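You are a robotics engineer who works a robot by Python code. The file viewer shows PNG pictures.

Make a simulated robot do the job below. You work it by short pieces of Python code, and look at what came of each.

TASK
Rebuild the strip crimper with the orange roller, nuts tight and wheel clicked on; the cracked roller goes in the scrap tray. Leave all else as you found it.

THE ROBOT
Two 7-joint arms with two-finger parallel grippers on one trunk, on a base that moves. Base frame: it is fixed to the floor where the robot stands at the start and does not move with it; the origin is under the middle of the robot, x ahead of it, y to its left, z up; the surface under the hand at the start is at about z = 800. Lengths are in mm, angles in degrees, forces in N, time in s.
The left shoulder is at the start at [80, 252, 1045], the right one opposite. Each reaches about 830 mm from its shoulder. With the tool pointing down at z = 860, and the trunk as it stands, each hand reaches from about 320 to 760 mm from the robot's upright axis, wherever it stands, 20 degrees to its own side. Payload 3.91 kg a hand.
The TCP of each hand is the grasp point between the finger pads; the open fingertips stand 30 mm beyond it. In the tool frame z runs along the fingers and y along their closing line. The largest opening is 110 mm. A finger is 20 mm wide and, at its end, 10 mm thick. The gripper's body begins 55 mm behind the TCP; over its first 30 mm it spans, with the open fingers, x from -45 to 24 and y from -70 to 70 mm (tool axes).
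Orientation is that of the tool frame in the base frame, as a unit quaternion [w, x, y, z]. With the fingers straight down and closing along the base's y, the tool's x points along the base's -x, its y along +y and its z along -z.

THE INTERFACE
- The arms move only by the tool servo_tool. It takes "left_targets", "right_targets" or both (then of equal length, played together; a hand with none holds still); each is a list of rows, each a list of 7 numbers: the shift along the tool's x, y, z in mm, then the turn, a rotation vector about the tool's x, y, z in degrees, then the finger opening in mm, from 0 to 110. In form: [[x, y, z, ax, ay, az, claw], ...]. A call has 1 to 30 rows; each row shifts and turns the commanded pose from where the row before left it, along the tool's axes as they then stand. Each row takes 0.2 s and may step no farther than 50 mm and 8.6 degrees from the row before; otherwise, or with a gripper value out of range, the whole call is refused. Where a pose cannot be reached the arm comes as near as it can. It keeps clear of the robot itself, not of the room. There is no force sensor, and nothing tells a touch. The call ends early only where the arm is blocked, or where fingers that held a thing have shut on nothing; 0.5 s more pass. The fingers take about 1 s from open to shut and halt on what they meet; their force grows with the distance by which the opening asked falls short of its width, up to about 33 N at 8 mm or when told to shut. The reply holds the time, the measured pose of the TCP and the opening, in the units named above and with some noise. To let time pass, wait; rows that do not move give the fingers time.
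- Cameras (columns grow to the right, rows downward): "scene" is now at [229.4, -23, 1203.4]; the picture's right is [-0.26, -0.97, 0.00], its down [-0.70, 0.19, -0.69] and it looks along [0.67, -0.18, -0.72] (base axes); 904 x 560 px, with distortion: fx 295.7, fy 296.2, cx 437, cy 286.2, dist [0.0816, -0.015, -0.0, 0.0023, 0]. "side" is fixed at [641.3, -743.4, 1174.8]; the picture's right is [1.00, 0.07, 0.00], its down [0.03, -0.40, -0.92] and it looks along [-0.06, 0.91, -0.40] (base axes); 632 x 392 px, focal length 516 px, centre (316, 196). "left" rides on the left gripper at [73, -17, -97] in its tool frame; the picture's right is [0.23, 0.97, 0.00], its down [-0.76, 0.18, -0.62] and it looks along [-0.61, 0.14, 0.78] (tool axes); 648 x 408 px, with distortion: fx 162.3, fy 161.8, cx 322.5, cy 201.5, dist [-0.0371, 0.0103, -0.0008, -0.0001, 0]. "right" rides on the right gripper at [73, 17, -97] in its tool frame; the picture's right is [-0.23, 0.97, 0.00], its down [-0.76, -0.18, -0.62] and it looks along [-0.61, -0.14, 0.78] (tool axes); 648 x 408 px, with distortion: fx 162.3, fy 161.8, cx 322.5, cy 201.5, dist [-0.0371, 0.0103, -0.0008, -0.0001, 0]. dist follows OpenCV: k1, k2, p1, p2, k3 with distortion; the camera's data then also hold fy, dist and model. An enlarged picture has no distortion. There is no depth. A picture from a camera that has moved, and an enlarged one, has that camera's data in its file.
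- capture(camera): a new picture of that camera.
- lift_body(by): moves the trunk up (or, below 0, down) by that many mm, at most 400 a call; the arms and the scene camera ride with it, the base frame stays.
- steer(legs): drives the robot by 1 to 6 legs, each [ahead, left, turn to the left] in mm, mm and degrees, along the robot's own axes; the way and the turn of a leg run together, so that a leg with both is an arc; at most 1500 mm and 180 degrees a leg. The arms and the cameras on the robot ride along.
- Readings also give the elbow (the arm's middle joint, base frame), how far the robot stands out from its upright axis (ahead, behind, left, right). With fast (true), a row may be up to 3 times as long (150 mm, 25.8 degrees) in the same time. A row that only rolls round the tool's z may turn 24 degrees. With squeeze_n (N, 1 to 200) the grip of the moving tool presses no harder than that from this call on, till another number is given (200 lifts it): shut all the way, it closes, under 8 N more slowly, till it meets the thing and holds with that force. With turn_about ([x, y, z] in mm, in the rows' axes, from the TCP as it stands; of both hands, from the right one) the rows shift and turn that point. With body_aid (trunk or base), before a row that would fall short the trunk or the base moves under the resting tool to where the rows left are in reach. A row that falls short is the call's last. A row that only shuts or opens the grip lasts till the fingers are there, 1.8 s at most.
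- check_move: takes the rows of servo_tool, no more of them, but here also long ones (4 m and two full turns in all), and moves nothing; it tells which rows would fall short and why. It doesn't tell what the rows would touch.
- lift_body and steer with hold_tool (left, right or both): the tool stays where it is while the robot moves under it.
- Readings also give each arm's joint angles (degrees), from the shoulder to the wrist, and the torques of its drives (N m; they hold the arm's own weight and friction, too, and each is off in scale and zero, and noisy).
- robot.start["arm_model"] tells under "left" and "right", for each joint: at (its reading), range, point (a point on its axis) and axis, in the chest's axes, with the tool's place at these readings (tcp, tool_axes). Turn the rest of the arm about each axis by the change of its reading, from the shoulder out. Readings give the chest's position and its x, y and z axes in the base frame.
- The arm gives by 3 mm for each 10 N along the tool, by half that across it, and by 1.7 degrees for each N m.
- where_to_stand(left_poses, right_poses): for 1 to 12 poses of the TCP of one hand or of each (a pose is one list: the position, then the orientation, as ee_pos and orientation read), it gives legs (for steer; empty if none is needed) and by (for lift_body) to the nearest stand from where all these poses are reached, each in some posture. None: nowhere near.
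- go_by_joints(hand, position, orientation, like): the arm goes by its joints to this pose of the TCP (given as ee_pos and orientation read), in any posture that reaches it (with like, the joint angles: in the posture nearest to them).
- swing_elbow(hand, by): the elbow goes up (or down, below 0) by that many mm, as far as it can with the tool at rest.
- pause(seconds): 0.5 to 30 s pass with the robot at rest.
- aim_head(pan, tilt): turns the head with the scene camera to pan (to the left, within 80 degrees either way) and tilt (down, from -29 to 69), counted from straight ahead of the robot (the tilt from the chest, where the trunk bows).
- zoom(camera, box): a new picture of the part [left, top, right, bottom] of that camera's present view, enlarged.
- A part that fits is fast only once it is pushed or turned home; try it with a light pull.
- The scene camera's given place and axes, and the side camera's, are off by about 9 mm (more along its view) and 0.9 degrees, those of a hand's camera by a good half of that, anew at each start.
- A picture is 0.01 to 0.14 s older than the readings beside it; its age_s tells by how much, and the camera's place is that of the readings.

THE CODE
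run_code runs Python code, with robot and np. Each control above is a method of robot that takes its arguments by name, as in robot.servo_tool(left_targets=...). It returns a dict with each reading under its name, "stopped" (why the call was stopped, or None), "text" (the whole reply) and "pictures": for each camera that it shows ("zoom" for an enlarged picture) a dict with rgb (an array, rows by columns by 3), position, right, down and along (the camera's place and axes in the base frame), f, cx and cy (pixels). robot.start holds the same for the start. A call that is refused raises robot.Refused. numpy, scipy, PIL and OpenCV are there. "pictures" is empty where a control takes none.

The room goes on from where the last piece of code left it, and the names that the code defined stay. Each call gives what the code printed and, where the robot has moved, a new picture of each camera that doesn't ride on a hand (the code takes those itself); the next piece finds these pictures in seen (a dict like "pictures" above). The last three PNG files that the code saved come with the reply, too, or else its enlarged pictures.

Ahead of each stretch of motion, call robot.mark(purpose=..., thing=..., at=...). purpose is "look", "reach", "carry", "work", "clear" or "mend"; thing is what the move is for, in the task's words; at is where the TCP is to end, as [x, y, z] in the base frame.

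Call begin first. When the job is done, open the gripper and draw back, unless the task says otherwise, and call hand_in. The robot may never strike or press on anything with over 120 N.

Request:
begin()

```text
The code runs in /workdir/runs/start0.
time_s: 0.0
left_ee_pos: [486.5, 110.7, 1012.9]
left_orientation: [0.0, 0.0, 1.0, 0.0]
left_gripper_width: 110.0
left_joint angles: [125.4, 25.6, -65.0, 99.7, -83.2, 115.2, -103.9]
left_joint torques: [19.48, 1.97, 8.79, -1.09, 0.42, 0.18, -0.19]
left_elbow: [390.9, 373.0, 1072.9]
right_ee_pos: [399.6, -165.6, 993.8]
right_orientation: [0.001, -0.001, 1.0, 0.001]
right_gripper_width: 109.7
right_joint angles: [120.5, 38.4, -59.5, 123.0, -75.3, 115.2, -92.7]
right_joint torques: [13.78, -2.16, 7.73, -1.54, 0.07, -0.14, -0.08]
right_elbow: [358.0, -437.9, 1049.3]
trunk travel left (down, up): [-307.0, 208.0]
robot x, y, heading: [3.6, -0.8, 0.3]
stands out: [531.0, 315.0, 444.0, 514.0]
chest position: [63.3, -0.1, 1057.1]
chest axes: [[0.8362, 0.0, -0.5484], [0.0, 1.0, 0.0], [0.5484, 0.0, 0.8362]]
head pan, tilt: [-15.0, 46.4]
at 0 s; pictures: scene, side
```

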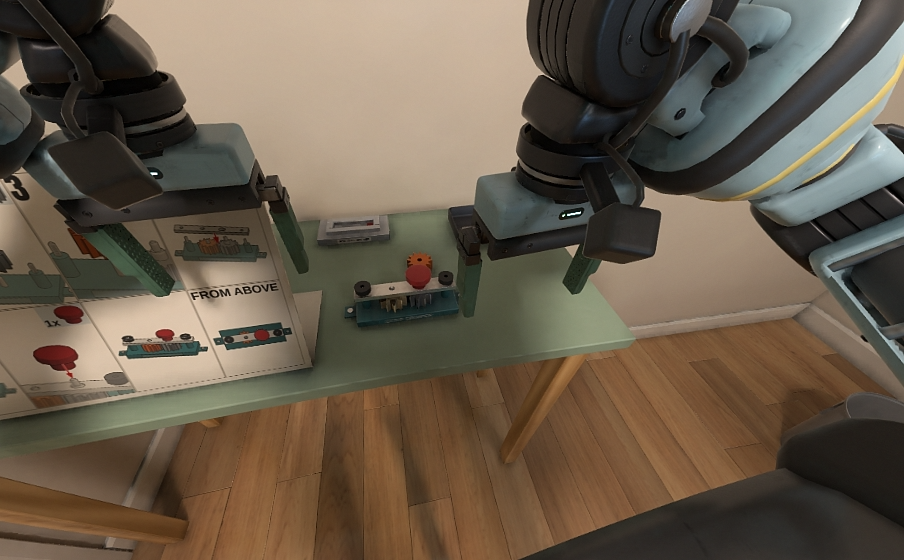

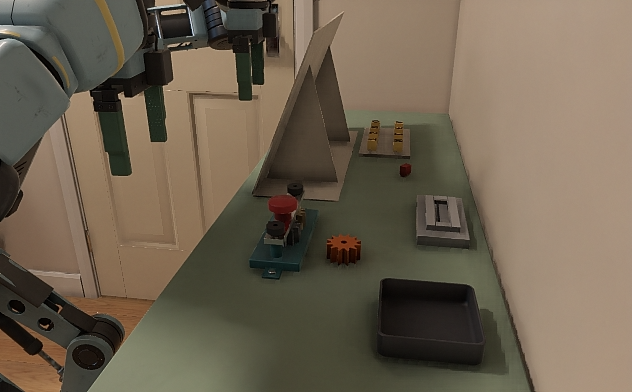

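```python
from PIL import Image
print(robot.start.keys())
print(robot.start['arm_model'])
def sv(p,name): Image.fromarray(p['rgb']).save(name)
r=robot.zoom(camera='scene',box=[330,230,480,340]); sv(r['pictures']['zoom'],'a.png'); print(r['text'])
r=robot.zoom(camera='scene',box=[0,170,320,430]); sv(r['pictures']['zoom'],'b.png')
r=robot.zoom(camera='side',box=[230,170,380,290]); sv(r['pictures']['zoom'],'c.png')
```

```text
dict_keys(['stopped', 'text', 'time_s', 'left_ee_pos', 'left_orientation', 'left_gripper_width', 'left_joint angles', 'left_joint torques', 'left_elbow', 'right_ee_pos', 'right_orientation', 'right_gripper_width', 'right_joint angles', 'right_joint torques', 'right_elbow', 'trunk travel left (down, up)', 'robot x, y, heading', 'stands out', 'chest position', 'chest axes', 'head pan, tilt', 'pictures', 'arm_model'])
{'left': {'at': [125.44, 25.59, -64.99, 99.7, -83.17, 115.16, -103.92], 'range': [[-66.0, 170.0], [-23.0, 147.0], [-147.0, 147.0], [2.0, 144.0], [-164.0, 164.0], [-115.0, 115.0], [-172.0, 172.0]], 'point': [[20.0, 182.0, 0.0], [20.0, 252.0, 0.0], [93.4, 295.1, 52.2], [266.8, 371.2, 191.2], [283.8, 293.5, 256.2], [273.2, 110.0, 355.5], [303.3, 110.0, 309.5]], 'axis': [[0.0, -1.0, 0.0], [-0.5799, 0.0, 0.8147], [-0.7348, -0.4319, -0.523], [0.6742, -0.3813, -0.6325], [0.0511, 0.8785, -0.475], [0.8116, 0.2406, 0.5323], [-0.5484, 0.0001, 0.8362]], 'slides': [False, False, False, False, False, False, False], 'tcp': [377.4, 110.0, 196.6], 'tool_axes': [[-0.8362, -0.0001, -0.5484], [0.0, 1.0, -0.0001], [0.5484, -0.0001, -0.8362]]}, 'right': {'at': [120.49, 38.38, -59.45, 122.96, -75.31, 115.16, -92.72], 'range': [[-66.0, 170.0], [-23.0, 147.0], [-147.0, 147.0], [2.0, 144.0], [-164.0, 164.0], [-115.0, 115.0], [-172.0, 172.0]], 'point': [[20.0, -182.0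, 0.0], [20.0, -252.0, 0.0], [87.4, -314.0, 39.7], [250.9, -438.4, 153.7], [251.8, -354.1, 212.5], [210.6, -165.2, 291.6], [240.8, -165.2, 245.6]], 'axis': [[0.0, -1.0, 0.0], [0.5074, 0.0, -0.8617], [0.6755, -0.6209, 0.3978], [-0.7089, -0.3984, 0.582], [-0.1973, 0.9042, 0.3788], [-0.8347, 0.0477, -0.5486], [0.5492, -0.0003, -0.8357]], 'slides': [False, False, False, False, False, False, False], 'tcp': [314.9, -165.3, 132.8], 'tool_axes': [[-0.8357, 0.0002, -0.5492], [0.0003, 1.0, -0.0002], [0.5492, -0.0003, -0.8357]]}}
5.15 times; it has an f, cx and cy of its own
at 0 s; pictures: a.png, b.png, c.png
```

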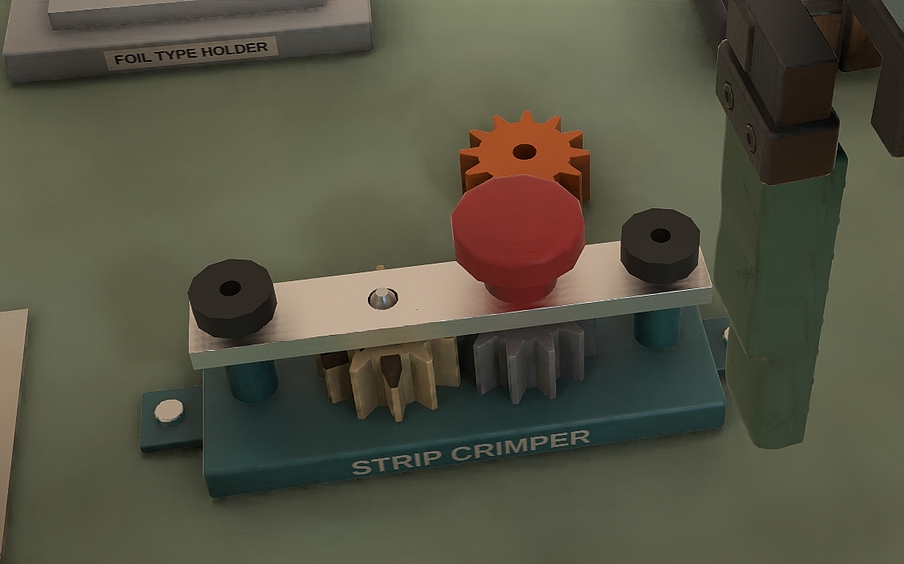

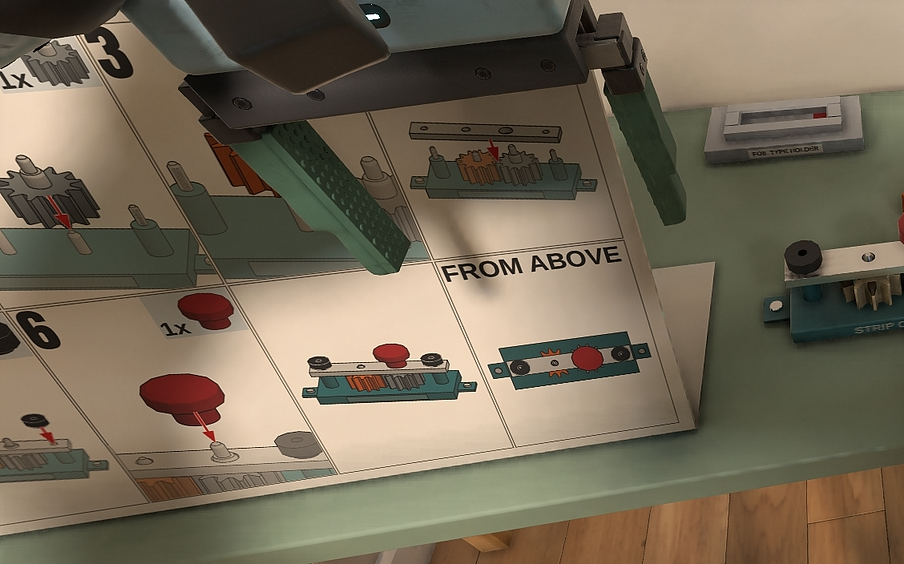

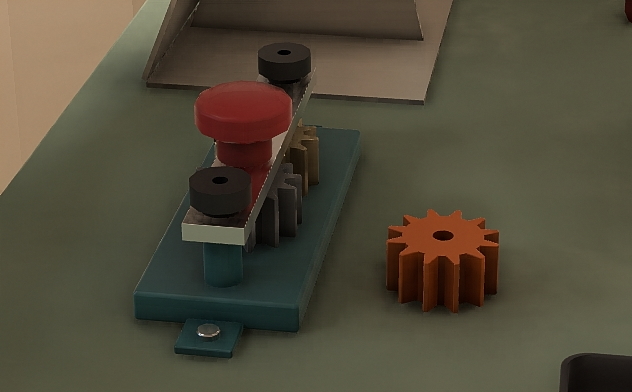

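```python
r=robot.capture(camera='left'); pl=r['pictures']['left']; sv(pl,'a.png'); print({k:v for k,v in pl.items() if k!='rgb'})
r=robot.capture(camera='right'); pr=r['pictures']['right']; sv(pr,'b.png'); print({k:v for k,v in pr.items() if k!='rgb'})
print({k:v for k,v in robot.start['pictures']['scene'].items() if k!='rgb'})
print({k:v for k,v in robot.start['pictures']['side'].items() if k!='rgb'})
```

```text
{'position': array([ 413.3,   91.6, 1111.2]), 'right': array([-0.2257,  0.9742, -0.0017]), 'down': array([0.762 , 0.1776, 0.6227]), 'along': array([ 0.6069,  0.1392, -0.7824]), 'f': 162.3, 'cx': 322.5, 'cy': 201.5, 'fy': 161.8, 'dist': array([-0.0371,  0.0103, -0.0008, -0.0001,  0.    ]), 'model': 'radial', 'age_s': 0.021}
{'position': array([ 326. , -148.8, 1089.9]), 'right': array([ 2.272e-01,  9.738e-01, -2.000e-04]), 'down': array([ 0.762 , -0.1777,  0.6226]), 'along': array([ 0.6064, -0.1416, -0.7825]), 'f': 162.3, 'cx': 322.5, 'cy': 201.5, 'fy': 161.8, 'dist': array([-0.0371,  0.0103, -0.0008, -0.0001,  0.    ]), 'model': 'radial', 'age_s': 0.045}
{'position': array([ 229.4,  -23. , 1203.4]), 'right': array([-0.2581, -0.9661,  0.    ]), 'down': array([-0.6999,  0.187 , -0.6893]), 'along': array([ 0.666 , -0.1779, -0.7245]), 'f': 295.7, 'cx': 437.0, 'cy': 286.2, 'fy': 296.2, 'dist': array([ 0.0816, -0.015 , -0.    ,  0.0023,  0.    ]), 'model': 'radial', 'age_s': 0.053}
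{'position': array([ 641.3, -743.4, 1174.8]), 'right': array([0.9975, 0.0701, 0.    ]), 'down': array([ 0.0281, -0.3998, -0.9162]), 'along': array([-0.0642,  0.9139, -0.4007]), 'f': 515.9, 'cx': 316.0, 'cy': 196.0, 'age_s': 0.036}
at 0 s; pictures: a.png, b.png
```

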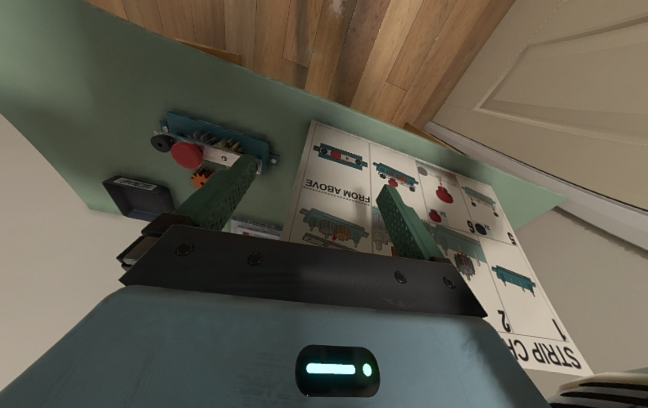

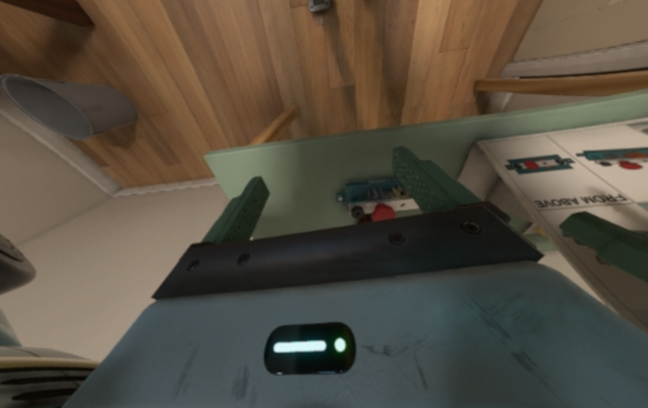

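```python
def zm(cam,box,name,rot=False):
    r=robot.zoom(camera=cam,box=[int(b) for b in box]); p=r['pictures']['zoom']
    im=Image.fromarray(p['rgb'])
    if rot: im=im.rotate(180)
    im.save(name); return p
zm('left',[400,150,600,390],'a.png',True)
zm('left',[280,110,460,270],'b.png',True)
zm('scene',[0,170,130,430],'c.png')
```

```text
at 0 s; pictures: a.png, b.png, c.png
```

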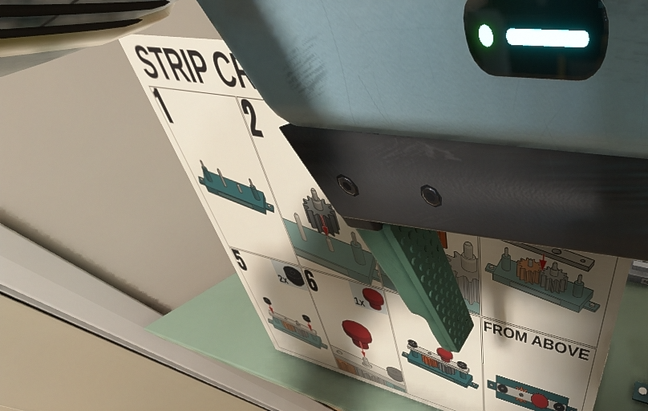

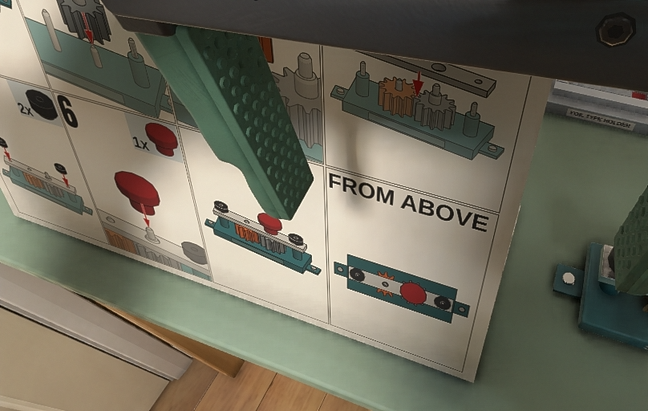

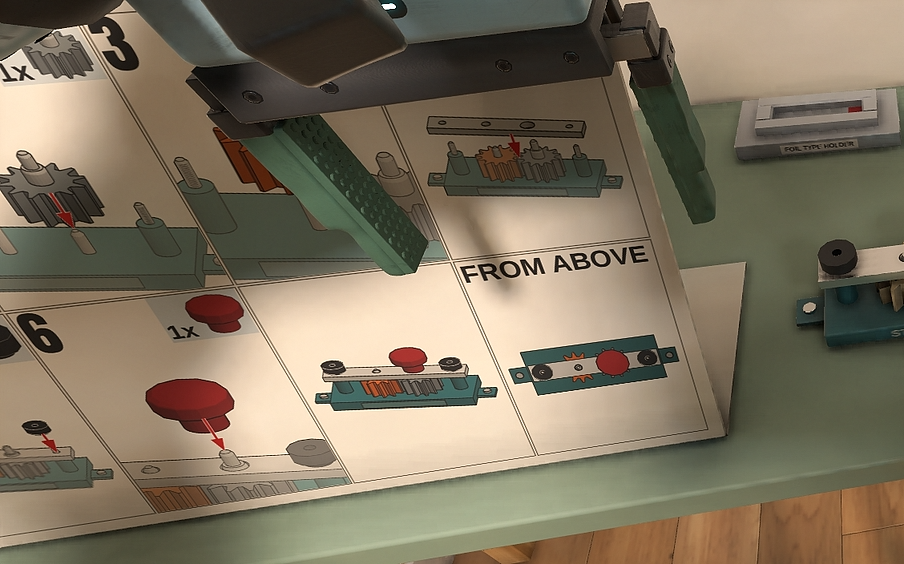

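```python
zm('scene',[150,205,290,290],'a.png')
zm('scene',[10,320,150,410],'b.png')
zm('scene',[0,220,110,310],'c.png')
```

```text
at 0 s; pictures: a.png, b.png, c.png
```

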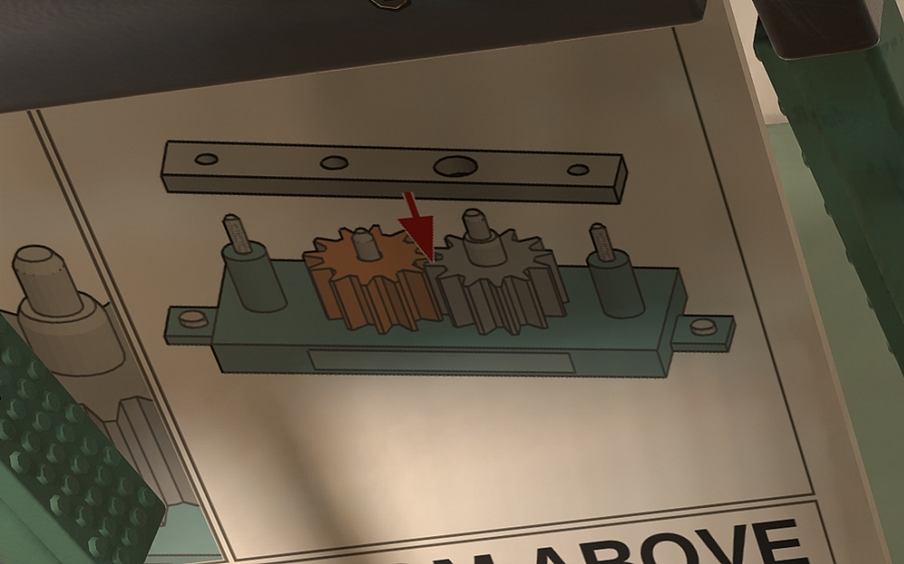

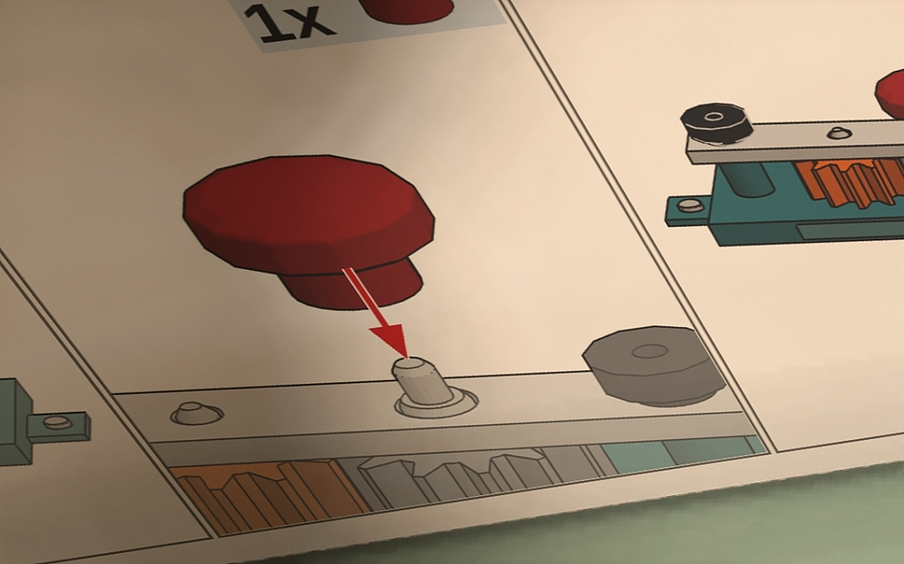

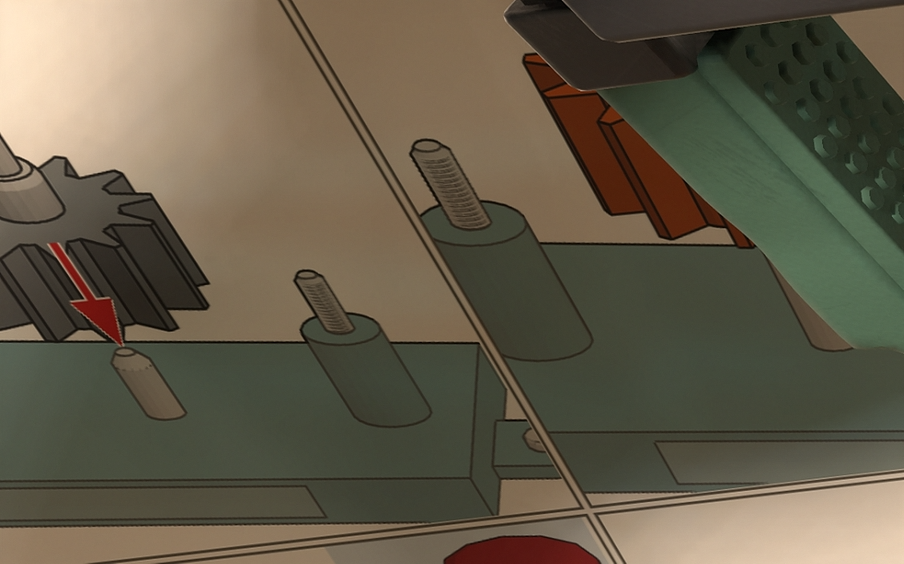

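```python
Z1=zm('scene',[345,250,475,335],'a.png')
Z2=zm('side',[245,175,345,285],'b.png')
Z3=zm('left',[130,100,290,210],'c.png')
for Z in (Z1,Z2,Z3): print({k:v for k,v in Z.items() if k!='rgb'}, Z['rgb'].shape)
```

```text
{'position': array([ 229.4,  -23. , 1203.4]), 'right': array([-0.2581, -0.9661,  0.    ]), 'down': array([-0.6999,  0.187 , -0.6893]), 'along': array([ 0.666 , -0.1779, -0.7245]), 'f': 1969.6, 'cx': 630.5, 'cy': 240.4, 'age_s': 0.053} (564, 904, 3)
{'position': array([ 641.3, -743.4, 1174.8]), 'right': array([0.9975, 0.0701, 0.    ]), 'down': array([ 0.0281, -0.3998, -0.9162]), 'along': array([-0.0642,  0.9139, -0.4007]), 'f': 1838.5, 'cx': 390.8, 'cy': 74.8, 'age_s': 0.036} (392, 632, 3)
{'position': array([ 413.3,   91.6, 1111.2]), 'right': array([-0.2257,  0.9742, -0.0017]), 'down': array([0.762 , 0.1776, 0.6227]), 'along': array([ 0.6069,  0.1392, -0.7824]), 'f': 585.1, 'cx': 741.1, 'cy': 378.0, 'age_s': 0.021} (411, 648, 3)
at 0 s; pictures: a.png, b.png, c.png
```

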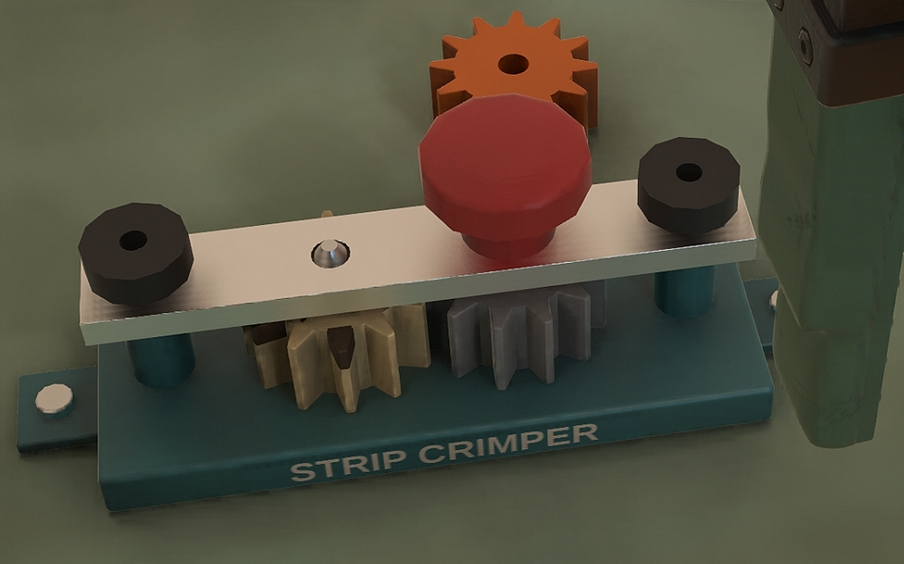

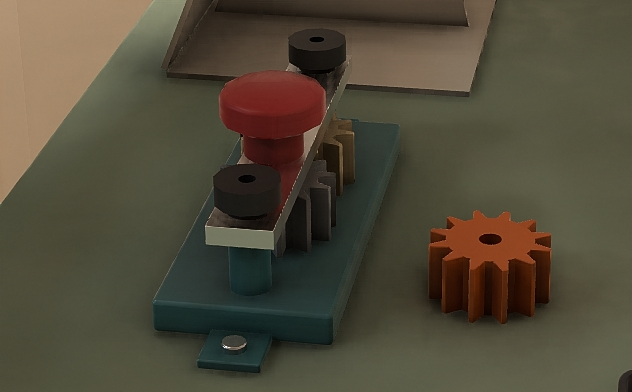

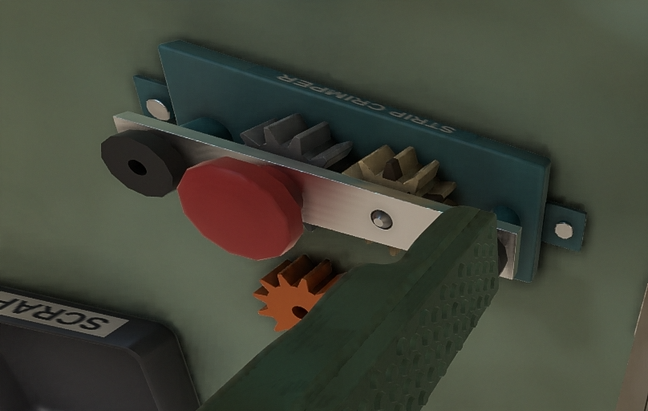

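```python
from scipy.spatial.transform import Rotation as Rot
from scipy.optimize import least_squares
import cv2
np.set_printoptions(precision=2,suppress=True,linewidth=160)
def ray(p,u,v):
    if 'dist' in p and p.get('dist') is not None:
        K=np.array([[p['f'],0,p['cx']],[0,p.get('fy',p['f']),p['cy']],[0,0,1]])
        x,y=cv2.undistortPoints(np.array([[[u,v]]],float),K,np.array(p['dist'],float))[0,0]
    else:
        x,y=(u-p['cx'])/p['f'],(v-p['cy'])/p['f']
    d=x*p['right']+y*p['down']+p['along']
    return np.array(p['position'],float),d/np.linalg.norm(d)
def tri(obs):
    A=np.zeros((3,3));b=np.zeros(3);rs=[ray(*o) for o in obs]
    for o,d in rs:
        M=np.eye(3)-np.outer(d,d);A+=M;b+=M@o
    X=np.linalg.solve(A,b)
    return X,[round(float(np.linalg.norm(np.cross(X-o,d))),1) for o,d in rs]
def onz(p,u,v,z):
    o,d=ray(p,u,v); return o+d*(z-o[2])/d[2]
print('nutR',tri([(Z1,689,172),(Z2,247,179),(Z3,137,167)]))
print('nutL',tri([(Z1,133.5,240),(Z2,316.5,39.5)]))
print('orange',tri([(Z1,513.5,64),(Z2,490,239.5),(Z3,300,313)]))
print('pin',tri([(Z1,329,246),(Z3,378,221)]))
print('screwR',tri([(Z2,234,342),(Z3,157,110)]))
print('screwL',tri([(Z1,53.5,397.5),(Z3,563,231)]))
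print('base corner near right bottom',tri([(Z1,772,419),(Z2,155,331),(Z3,178,38)]))
print('bar corner near right top',tri([(Z1,756,239),(Z2,205,227),(Z3,112,117)]))
zm('side',[360,180,510,380],'a.png')
Z4=zm('side',[80,70,190,190],'b.png')
Z5=zm('scene',[440,220,610,330],'c.png')
```

```text
nutR (array([ 549.02, -129.68,  867.76]), [7.7, 7.5, 3.0])
nutL (array([559.94,   4.92, 867.87]), [6.2, 6.2])
orange (array([ 639.09, -105.38,  832.15]), [7.8, 6.8, 3.9])
pin (array([548.74, -36.5 , 873.98]), [0.3, 0.3])
screwR (array([ 545.52, -165.02,  812.57]), [3.1, 3.1])
screwL (array([554.72,  33.05, 835.08]), [1.2, 1.2])
base corner near right bottom (array([ 514.55, -143.89,  808.36]), [8.9, 7.8, 2.8])
bar corner near right top (array([ 535.55, -143.57,  854.39]), [8.1, 8.0, 3.3])
at 0 s; pictures: a.png, b.png, c.png
```

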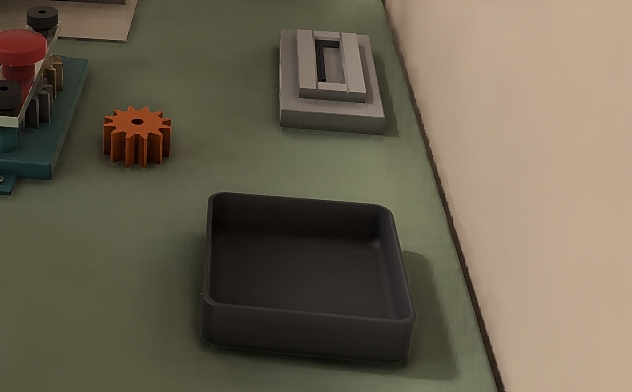

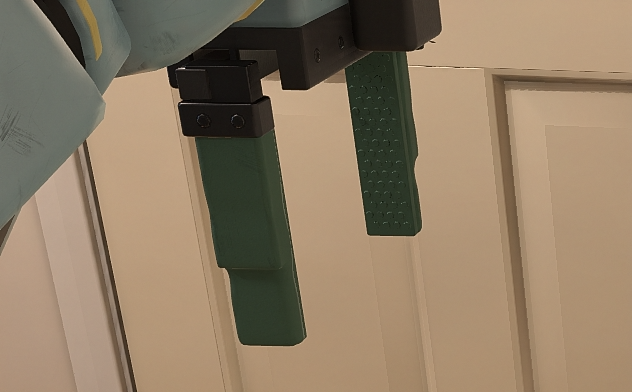

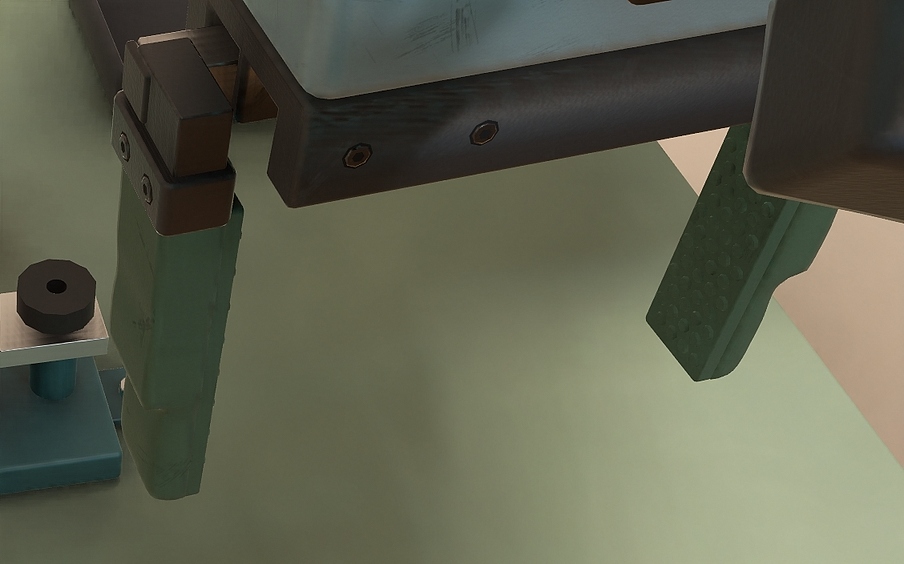

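```python
for i in range(4):
    r=robot.capture(camera='right'); p=r['pictures']['right']
    print([k for k in r.keys()] if i==0 else '', p['position'],p['along']*100,r.get('right_ee_pos'),r.get('time_s'))
print(r['text'])
Z6=zm('side',[215,30,285,110],'a.png')
Z7=zm('scene',[120,230,320,310],'b.png')
Z8=zm('right',[320,135,440,235],'c.png')
```

```text
['stopped', 'text', 'taken', 'pictures'] [ 326.  -148.8 1089.9] [ 60.64 -14.16 -78.25] None None
 [ 326.  -148.8 1089.9] [ 60.64 -14.16 -78.25] None None
 [ 326.  -148.8 1089.9] [ 60.64 -14.16 -78.25] None None
 [ 326.  -148.8 1089.9] [ 60.64 -14.16 -78.25] None None
taken
at 0 s; pictures: a.png, b.png, c.png
```

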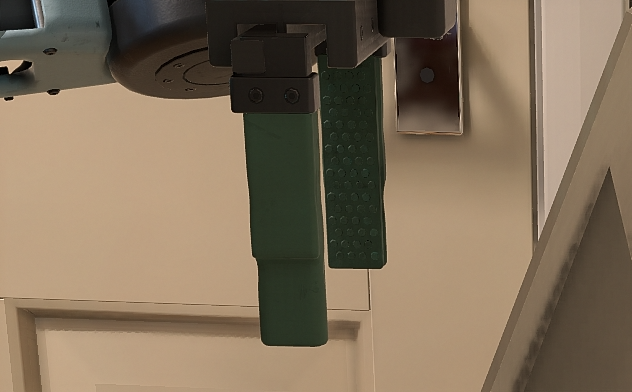

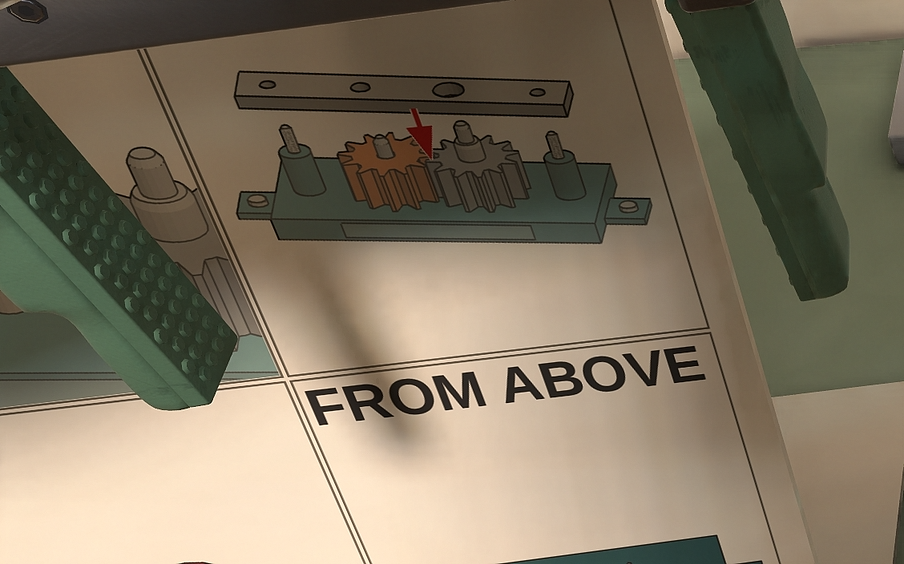

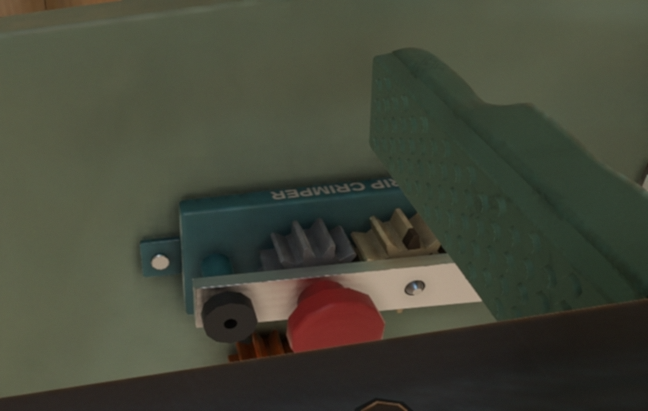

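```python
Z9=zm('right',[200,165,308,233],'a.png')
Z10=zm('left',[345,170,453,238],'b.png')
Z11=zm('right',[450,120,640,250],'c.png')
def proj(p,X):
    d=np.array(X,float)-p['position']; z=d@p['along']
    return np.array([p['cx']+p['f']*(d@p['right'])/z,p['cy']+p['f']*(d@p['down'])/z]).T
S0=robot.start
def pose(r,h):
    q=r[h+'_orientation']; return np.array(r[h+'_ee_pos'],float),Rot.from_quat([q[1],q[2],q[3],q[0]]).as_matrix()
for nm,Z,h in (('Z3',Z3,'left'),('Z4',Z4,'right'),('Z5',Z5,'right'),('Z6',Z6,'left'),('Z7',Z7,'left'),('Z8',Z8,'right'),('Z9',Z9,'right'),('Z10',Z10,'left'),('Z11',Z11,'left')):
    t,R=pose(S0,h)
    print(nm,{(sx,sy):tuple(proj(Z,t+R@[10*sx,55*sy,30]).round(0).tolist()) for sx in(1,-1) for sy in (1,-1)})
```

```text
Z3 {(1, 1): (969.0, 305.0), (1, -1): (527.0, 211.0), (-1, 1): (936.0, 366.0), (-1, -1): (526.0, 286.0)}
Z4 {(1, 1): (394.0, 246.0), (1, -1): (283.0, 346.0), (-1, 1): (443.0, 247.0), (-1, -1): (340.0, 347.0)}
Z5 {(1, 1): (234.0, 528.0), (1, -1): (733.0, 417.0), (-1, 1): (199.0, 451.0), (-1, -1): (679.0, 349.0)}
Z6 {(1, 1): (362.0, 284.0), (1, -1): (304.0, 355.0), (-1, 1): (417.0, 285.0), (-1, -1): (366.0, 356.0)}
Z7 {(1, 1): (239.0, 433.0), (1, -1): (817.0, 331.0), (-1, 1): (269.0, 362.0), (-1, -1): (821.0, 269.0)}
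Z8 {(1, 1): (344.0, 91.0), (1, -1): (-156.0, 197.0), (-1, 1): (343.0, 175.0), (-1, -1): (-119.0, 265.0)}
Z9 {(1, 1): (1107.0, -47.0), (1, -1): (376.0, 108.0), (-1, 1): (1106.0, 77.0), (-1, -1): (430.0, 208.0)}
Z10 {(1, 1): (238.0, 71.0), (1, -1): (-479.0, -81.0), (-1, 1): (184.0, 170.0), (-1, -1): (-480.0, 41.0)}
Z11 {(1, 1): (937.0, 227.0), (1, -1): (436.0, 296.0), (-1, 1): (843.0, 282.0), (-1, -1): (389.0, 341.0)}
at 0 s; pictures: a.png, b.png, c.png
```

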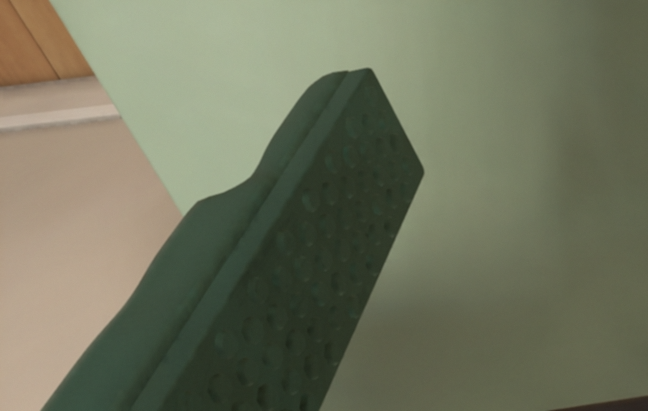

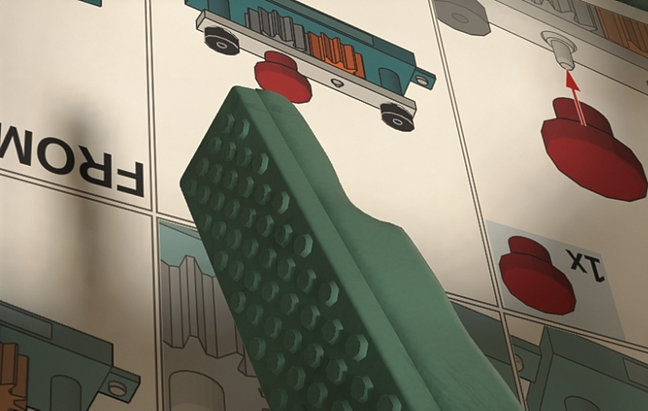

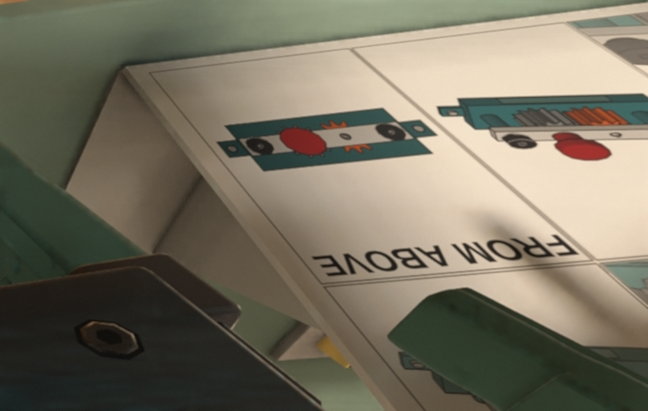

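```python
OBS=[]  # (cam, pic, kind, key, u, v, sigma_px)
def ow(cam,p,name,u,v,s=1.0): OBS.append((cam,p,'w',name,u,v,s))
def of(cam,p,r,h,sx,sy,u,v,s=2.0):
    t,R=pose(r,h)
    if cam==h: t,R=tcp_from_cam(p,h)
    OBS.append((cam,p,'f',(t,R,r[h+'_gripper_width'],sx,sy),u,v,s))
def camR(p): 
    M=np.array([p['right'],p['down'],p['along']]).T
    U,_,V=np.linalg.svd(M); return U@V
MOUNT={}
for h,p in (('left',pl),('right',pr)):
    t,R=pose(S0,h); MOUNT[h]=(R.T@(p['position']-t),R.T@camR(p)); print(h,MOUNT[h][0],MOUNT[h][1]*100)
def tcp_from_cam(p,h):
    R=camR(p)@MOUNT[h][1].T; return p['position']-R@MOUNT[h][0],R
CAMS=['scene','side','left','right']
CAL={c:np.zeros(6) for c in CAMS}; PTS={}; FG=np.array([10.,30.,0.])
def corr(cam,p,c=None):
    c=CAL[cam] if c is None else c
    R=camR(p); q=dict(p); q['position']=p['position']+R@c[:3]
    R2=R@Rot.from_rotvec(np.radians(c[3:])).as_matrix()
    q['right'],q['down'],q['along']=R2.T; return q
EXTRA=[]
def ba(verbose=True):
    global FG
    names=sorted({o[3] for o in OBS if o[2]=='w'})
    for n in names:
        if n not in PTS:
            ob=[(corr(o[0],o[1]),o[4],o[5]) for o in OBS if o[2]=='w' and o[3]==n]
            PTS[n]=tri(ob)[0] if len(ob)>1 else onz(*ob[0],830)
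    x0=np.concatenate([CAL[c] for c in CAMS]+[FG]+[PTS[n] for n in names])
    def res(x,det=False):
        cal={c:x[6*i:6*i+6] for i,c in enumerate(CAMS)}; fg=x[24:27]
        P={n:x[27+3*i:30+3*i] for i,n in enumerate(names)}
        out=[];cache={};dd=[]
        for cam,p,k,key,u,v,s in OBS:
            if id(p) not in cache: cache[id(p)]=corr(cam,p,cal[cam])
            if k=='w': X=P[key]
            else:
                t,R,w,sx,sy=key; X=t+R@[sx*fg[0],sy*(w/2+fg[2]),fg[1]]
            e=proj(cache[id(p)],X)-[u,v]; out+=list(e/s); dd.append((cam,key if k=='w' else key[2:],e.round(1)))
        for c in CAMS:
            sg=1 if c in('scene','side') else .6
            out+=list(cal[c][:3]/(np.array([7,7,10])*sg))+list(cal[c][3:]/(0.7*sg))
        out+=[(fg[0]-10)/.5,(fg[1]-30)/.5,fg[2]/.5]
        for f in EXTRA: out+=list(f(P))
        return dd if det else np.array(out)
    s=least_squares(res,x0,loss='soft_l1',f_scale=2)
    x=s.x
    for i,c in enumerate(CAMS): CAL[c]=x[6*i:6*i+6]
    FG=x[24:27]
    sd=np.sqrt(np.diag(np.linalg.pinv(s.jac.T@s.jac)))
    for i,n in enumerate(names): PTS[n]=x[27+3*i:30+3*i]
    print('cost',s.cost,'FG',FG)
    for c in CAMS: print(c,CAL[c])
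    for i,n in enumerate(names): print(n,PTS[n],sd[27+3*i:30+3*i])
    if verbose:
        for d in res(x,True):
            if np.abs(d[2]).max()>2.5: print(d)
for n,l in {'nutR':[('scene',Z1,689,172),('side',Z2,247,179),('left',Z3,137,167),('right',Z8,230.5,323.5)],
 'nutL':[('scene',Z1,133.5,240),('side',Z2,316.5,39.5)],
 'orange':[('scene',Z1,513.5,64),('side',Z2,490,239.5),('left',Z3,301,314)],
 'pin':[('scene',Z1,329,246),('left',Z3,378,221),('right',Z8,415,290)],
 'screwR':[('side',Z2,234,342),('left',Z3,157,110),('right',Z8,160,262.5)],
 'screwL':[('scene',Z1,53.5,397.5),('left',Z3,563,231)],
 'barNR':[('scene',Z1,756,239),('side',Z2,205,227),('left',Z3,112,117),('right',Z8,194,289)],
 'barNL':[('scene',Z1,80,324),('left',Z3,517,234)],
 'barFR':[('side',Z2,274,231),('right',Z8,196,328)],
 }.items():
    for c,p,u,v in l: ow(c,p,n,u,v,1.5)
for a in [('left',Z3,'left',1,-1,496,212),('left',Z3,'left',-1,-1,498,288),('left',Z10,'left',1,1,234,86),('left',Z10,'left',-1,1,179,184),
 ('right',Z8,'right',1,1,373,57),('right',Z8,'right',-1,1,370,145),('right',Z9,'right',1,-1,371,68),('right',Z9,'right',-1,-1,425,173),
 ('side',Z4,'right',1,1,367,236),('side',Z4,'right',-1,1,417,237),('side',Z6,'left',1,1,329,268),('side',Z6,'left',-1,1,384,269),
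 ('scene',Z5,'right',1,-1,696,382),('scene',Z5,'right',-1,-1,645,318),('scene',Z5,'right',1,1,199,494),
 ('scene',Z7,'left',1,1,212,405),('scene',Z7,'left',-1,1,239,337),('scene',Z7,'left',1,-1,800,301)]:
    of(a[0],a[1],S0,*a[2:],s=3)
EXTRA.append(lambda P:[(P['nutR'][2]-P['nutL'][2])/.3,(P['screwR'][2]-P['screwL'][2])/.2,(P['barNR'][2]-P['barNL'][2])/.2,(P['barNR'][2]-P['barFR'][2])/.2])
ba()
sc=corr('scene',S0['pictures']['scene']); sd_=corr('side',S0['pictures']['side'])
print('board corner',tri([(sc,311,367),(sd_,252,194)]),'foot far',tri([(sc,322,291),(sd_,339,200)]))
```

```text
left [ 73.2 -19.1 -98.3] [[ 22.57 -76.2  -60.69]
 [ 97.42  17.76  13.92]
 [  0.17 -62.27  78.25]]
right [ 73.37  17.14 -96.21] [[-22.92 -76.29 -60.45]
 [ 97.34 -17.8  -14.44]
 [  0.26 -62.15  78.34]]
cost 10.330454829448442 FG [ 9.79 29.95  0.9 ]
scene [ 1.72  6.76 -3.93  0.11  0.72  0.13]
side [ 5.91 -0.57  0.35 -0.36  0.37  0.02]
left [ 3.61 -2.42  5.86 -0.12  0.03 -0.28]
right [-3.56  6.15  6.33  0.37  0.53 -0.26]
barFR [ 566.67 -149.04  845.95] [1.36 0.95 1.4 ]
barNL [555.86  18.29 845.92] [1.2  0.5  1.39]
barNR [ 540.69 -146.91  845.92] [1.15 0.69 1.38]
nutL [567.23   2.19 859.21] [1.11 0.53 1.29]
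nutR [ 554.77 -133.12  859.2 ] [1.15 0.64 1.3 ]
orange [ 646.39 -108.48  823.06] [1.67 0.81 1.75]
pin [562.84 -43.42 848.85] [1.33 0.55 1.57]
screwL [569.81  31.42 805.9 ] [1.46 0.64 1.68]
screwR [ 552.21 -162.05  805.9 ] [1.34 0.91 1.67]
board corner (array([479.55,  93.03, 802.99]), [0.3, 0.3]) foot far (array([634.49,  78.07, 801.47]), [1.8, 1.8])
at 0 s; pictures: none, as the robot has not moved
```

```python
def mk(sg):
    a=np.array([-0.6066,-0.1408*sg,0.7825]);a/=np.linalg.norm(a)
    r_=np.array([a[1],-a[0],0]);r_/=np.linalg.norm(r_)
    return np.array([73,17*sg,-97.]),np.array([r_,np.cross(a,r_),a]).T
MOUNT={'left':mk(-1),'right':mk(1)}
print(MOUNT)
ax=(PTS['nutL']-PTS['nutR']);ax[2]=0;L=np.linalg.norm(ax);ax/=L;print(L,ax*100,np.degrees(np.arctan2(-ax[0],ax[1])))
def onplane(p,u,v,P0,n):
    o,d=ray(p,u,v);return o+d*((P0-o)@n)/(d@n)
print('board top',onplane(sd_,343,13,np.array([479.5,93,803]),ax))
print('tri base',onz(sd_,268,180,803),onz(sd_,338,183,803))
print('tray',[onz(sd_,u,v,800) for u,v in((377,353),(481,366))])
print('holder',[onz(sd_,u,v,800) for u,v in((416,244),(470,248))])
print('table',[onz(sc,u,v,800) for u,v in((634,339),(320,388),(320,220))])
t,R=pose(S0,'right')
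z5=corr('scene',Z5)
print('rail corner',R.T@(onplane(z5,292,208,t+R@[0,0,-55],R[:,2])-t))
prc=corr('right',pr)
for uv in((190,246),(490,202)): print(R.T@(onplane(prc,*uv,t+R@[0,0,-55],R[:,2])-t))
Za=zm('scene',[440,60,720,300],'a.png')
Zb=zm('side',[70,0,300,130],'b.png')
Zc=zm('scene',[0,20,320,300],'c.png')
```

```text
{'left': (array([ 73., -17., -97.]), array([[ 0.23, -0.76, -0.61],
       [ 0.97,  0.18,  0.14],
       [ 0.  , -0.62,  0.78]])), 'right': (array([ 73.,  17., -97.]), array([[-0.23, -0.76, -0.61],
       [ 0.97, -0.18, -0.14],
       [ 0.  , -0.62,  0.78]]))}
135.8843047008283 [ 9.17 99.58  0.  ] -5.261138997544381
board top [ 635.34   78.65 1111.43]
tri base [498.37 161.16 803.  ] [631.94 155.5  803.  ]
tray [array([ 685.  , -305.95,  800.  ]), array([ 790.96, -318.46,  800.  ])]
holder [array([753.01, -65.03, 800.  ]), array([830.44, -71.67, 800.  ])]
table [array([ 399.94, -395.16,  800.  ]), array([444.67,  81.17, 800.  ]), array([867.22,  78.32, 800.  ])]
rail corner [ 22.23  54.46 -55.  ]
[ 24.33 -53.41 -55.  ]
[ 22.72  57.86 -55.  ]
at 0 s; pictures: a.png, b.png, c.png
```

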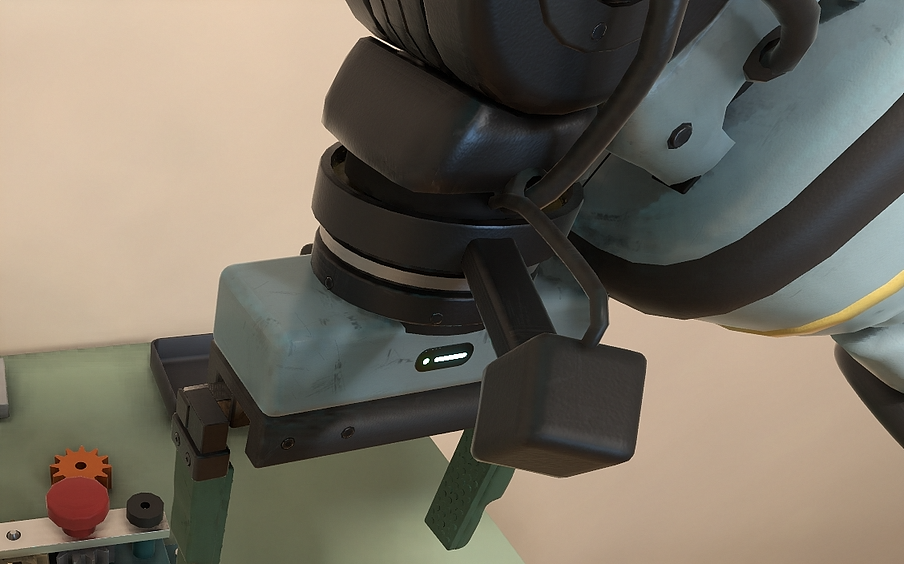

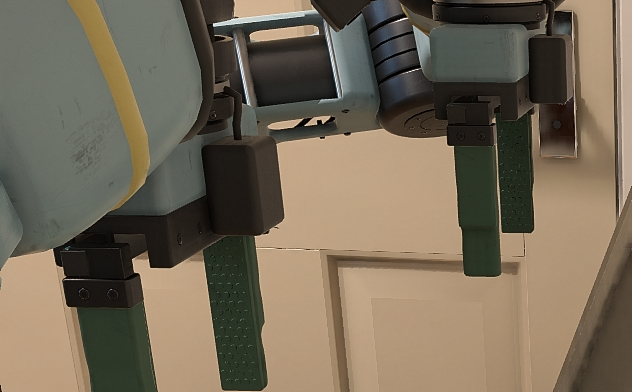

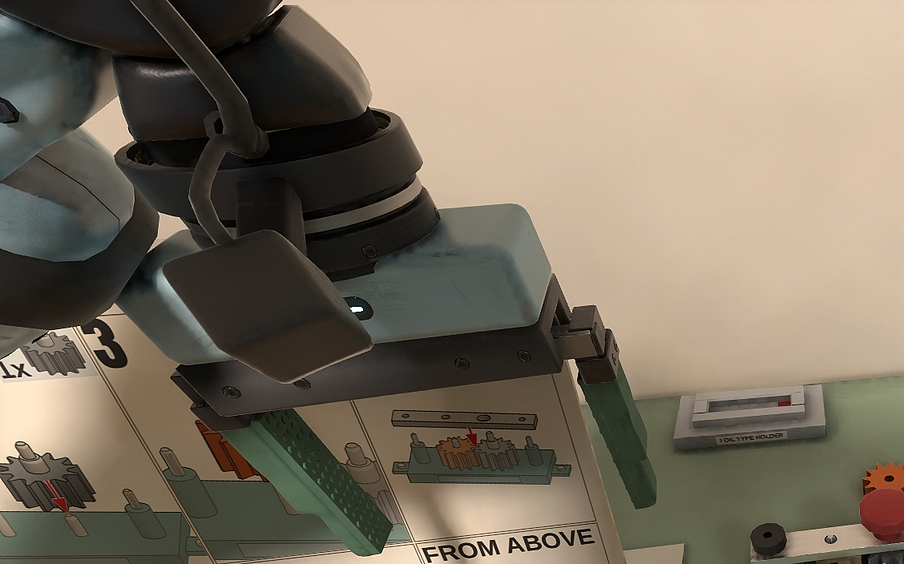

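```python
def projd(p,X):
    d=np.array(X,float)-p['position']; z=d@p['along']; x=(d@p['right'])/z; y=(d@p['down'])/z
    if p.get('dist') is not None:
        k1,k2,p1,p2,k3=p['dist']; r2=x*x+y*y; g=1+k1*r2+k2*r2*r2
        x,y=x*g+2*p1*x*y+p2*(r2+2*x*x),y*g+p1*(r2+2*y*y)+2*p2*x*y
    return np.array([p['cx']+p['f']*x,p['cy']+p.get('fy',p['f'])*y]).T
def look(cam,X,name=None,k=6):
    p=robot.capture(camera=cam)['pictures'][cam]; H,W=p['rgb'].shape[:2]
    u,v=projd(corr(cam,p),X); w,h=W/k/2,H/k/2
    u=min(max(u,w),W-w);v=min(max(v,h),H-h)
    z=robot.zoom(camera=cam,box=[int(round(u-w)),int(round(v-h)),int(round(u+w)),int(round(v+h))])['pictures']['zoom']
    if name: sv(z,name)
    return z
def rect(cam,p,C,e1,e2,half=30,s=10,grid=10,gain=1.5,circ=()):
    # picture right = e1, picture up = e2
    n=int(2*half*s); g=(np.arange(n)-n/2)/s; A,B=np.meshgrid(g,-g)
    X=np.array(C,float)+A.reshape(-1,1)*np.array(e1)+B.reshape(-1,1)*np.array(e2)
    uv=proj(corr(cam,p),X).reshape(n,n,2).astype(np.float32)
    im=cv2.remap(p['rgb'],uv[...,0],uv[...,1],cv2.INTER_CUBIC)
    im=(255*(im/255.)**(1/gain)).astype(np.uint8); ov=im.copy()
    if grid:
        for k in np.arange(-(half//grid)*grid,half+1,grid):
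            c=int(n/2+k*s); col=(255,255,0) if k==0 else (0,255,255)
            cv2.line(ov,(c,0),(c,n),col,1); cv2.line(ov,(0,c),(n,c),col,1)
    for r_ in circ: cv2.circle(ov,(n//2,n//2),int(r_*s),(0,255,0),1,cv2.LINE_AA)
    return cv2.addWeighted(im,.6,ov,.4,0)
def top(cam,p,C,**k): return rect(cam,p,C,[0,-1,0],[1,0,0],**k)   # up=+x, right=-y
def elev(cam,p,C,**k):
    d=np.array(C)-corr(cam,p)['position'];d[2]=0;d/=np.linalg.norm(d)
    return rect(cam,p,C,np.cross(d,[0,0,1]),[0,0,1],**k)
def show(ims,name): Image.fromarray(np.hstack(ims)).save(name)
def rings(cam,p,lst,up=1,gain=1.4):
    im=cv2.resize(p['rgb'],None,fx=up,fy=up,interpolation=cv2.INTER_CUBIC); im=(255*(im/255.)**(1/gain)).astype(np.uint8); q=corr(cam,p)
    a=np.radians(np.arange(0,360,10))
    for x,y,z,r_ in lst:
        uv=(proj(q,np.c_[x+r_*np.cos(a),y+r_*np.sin(a),z+0*a])+.5)*up-.5
        for u,v in uv: cv2.circle(im,(int(u*16),int(v*16)),12,(0,255,0),-1,cv2.LINE_AA,4)
    return im
print('wheel top',tri([(corr('scene',Z1),504.5,150),(corr('side',Z2),272,91)]))
NR,NL=PTS['nutR'],PTS['nutL']
W0=np.array([559,-87,875.])
show([top('scene',Z1,W0),top('side',Z2,W0)],'a.png')
show([top('scene',Z1,NR,half=20),top('scene',Z1,NL,half=20),top('scene',Z1,PTS['orange'],half=25,s=8),top('side',Z2,PTS['orange'],half=25,s=8)],'b.png')
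show([rings('side',Z2,[(559,-87,875,20),(559,-87,863,20),(559,-87,848,11),(*NR,12.5),(*NR[:2],850,12.5),(*NR[:2],846,8),(*NR[:2],812,7.5),(*PTS['orange'][:2],800,24),(*PTS['orange'],24)],up=2)],'c.png')
```

```text
wheel top (array([558.81, -87.57, 874.69]), [0.2, 0.2])
at 0 s; pictures: a.png, b.png, c.png
```

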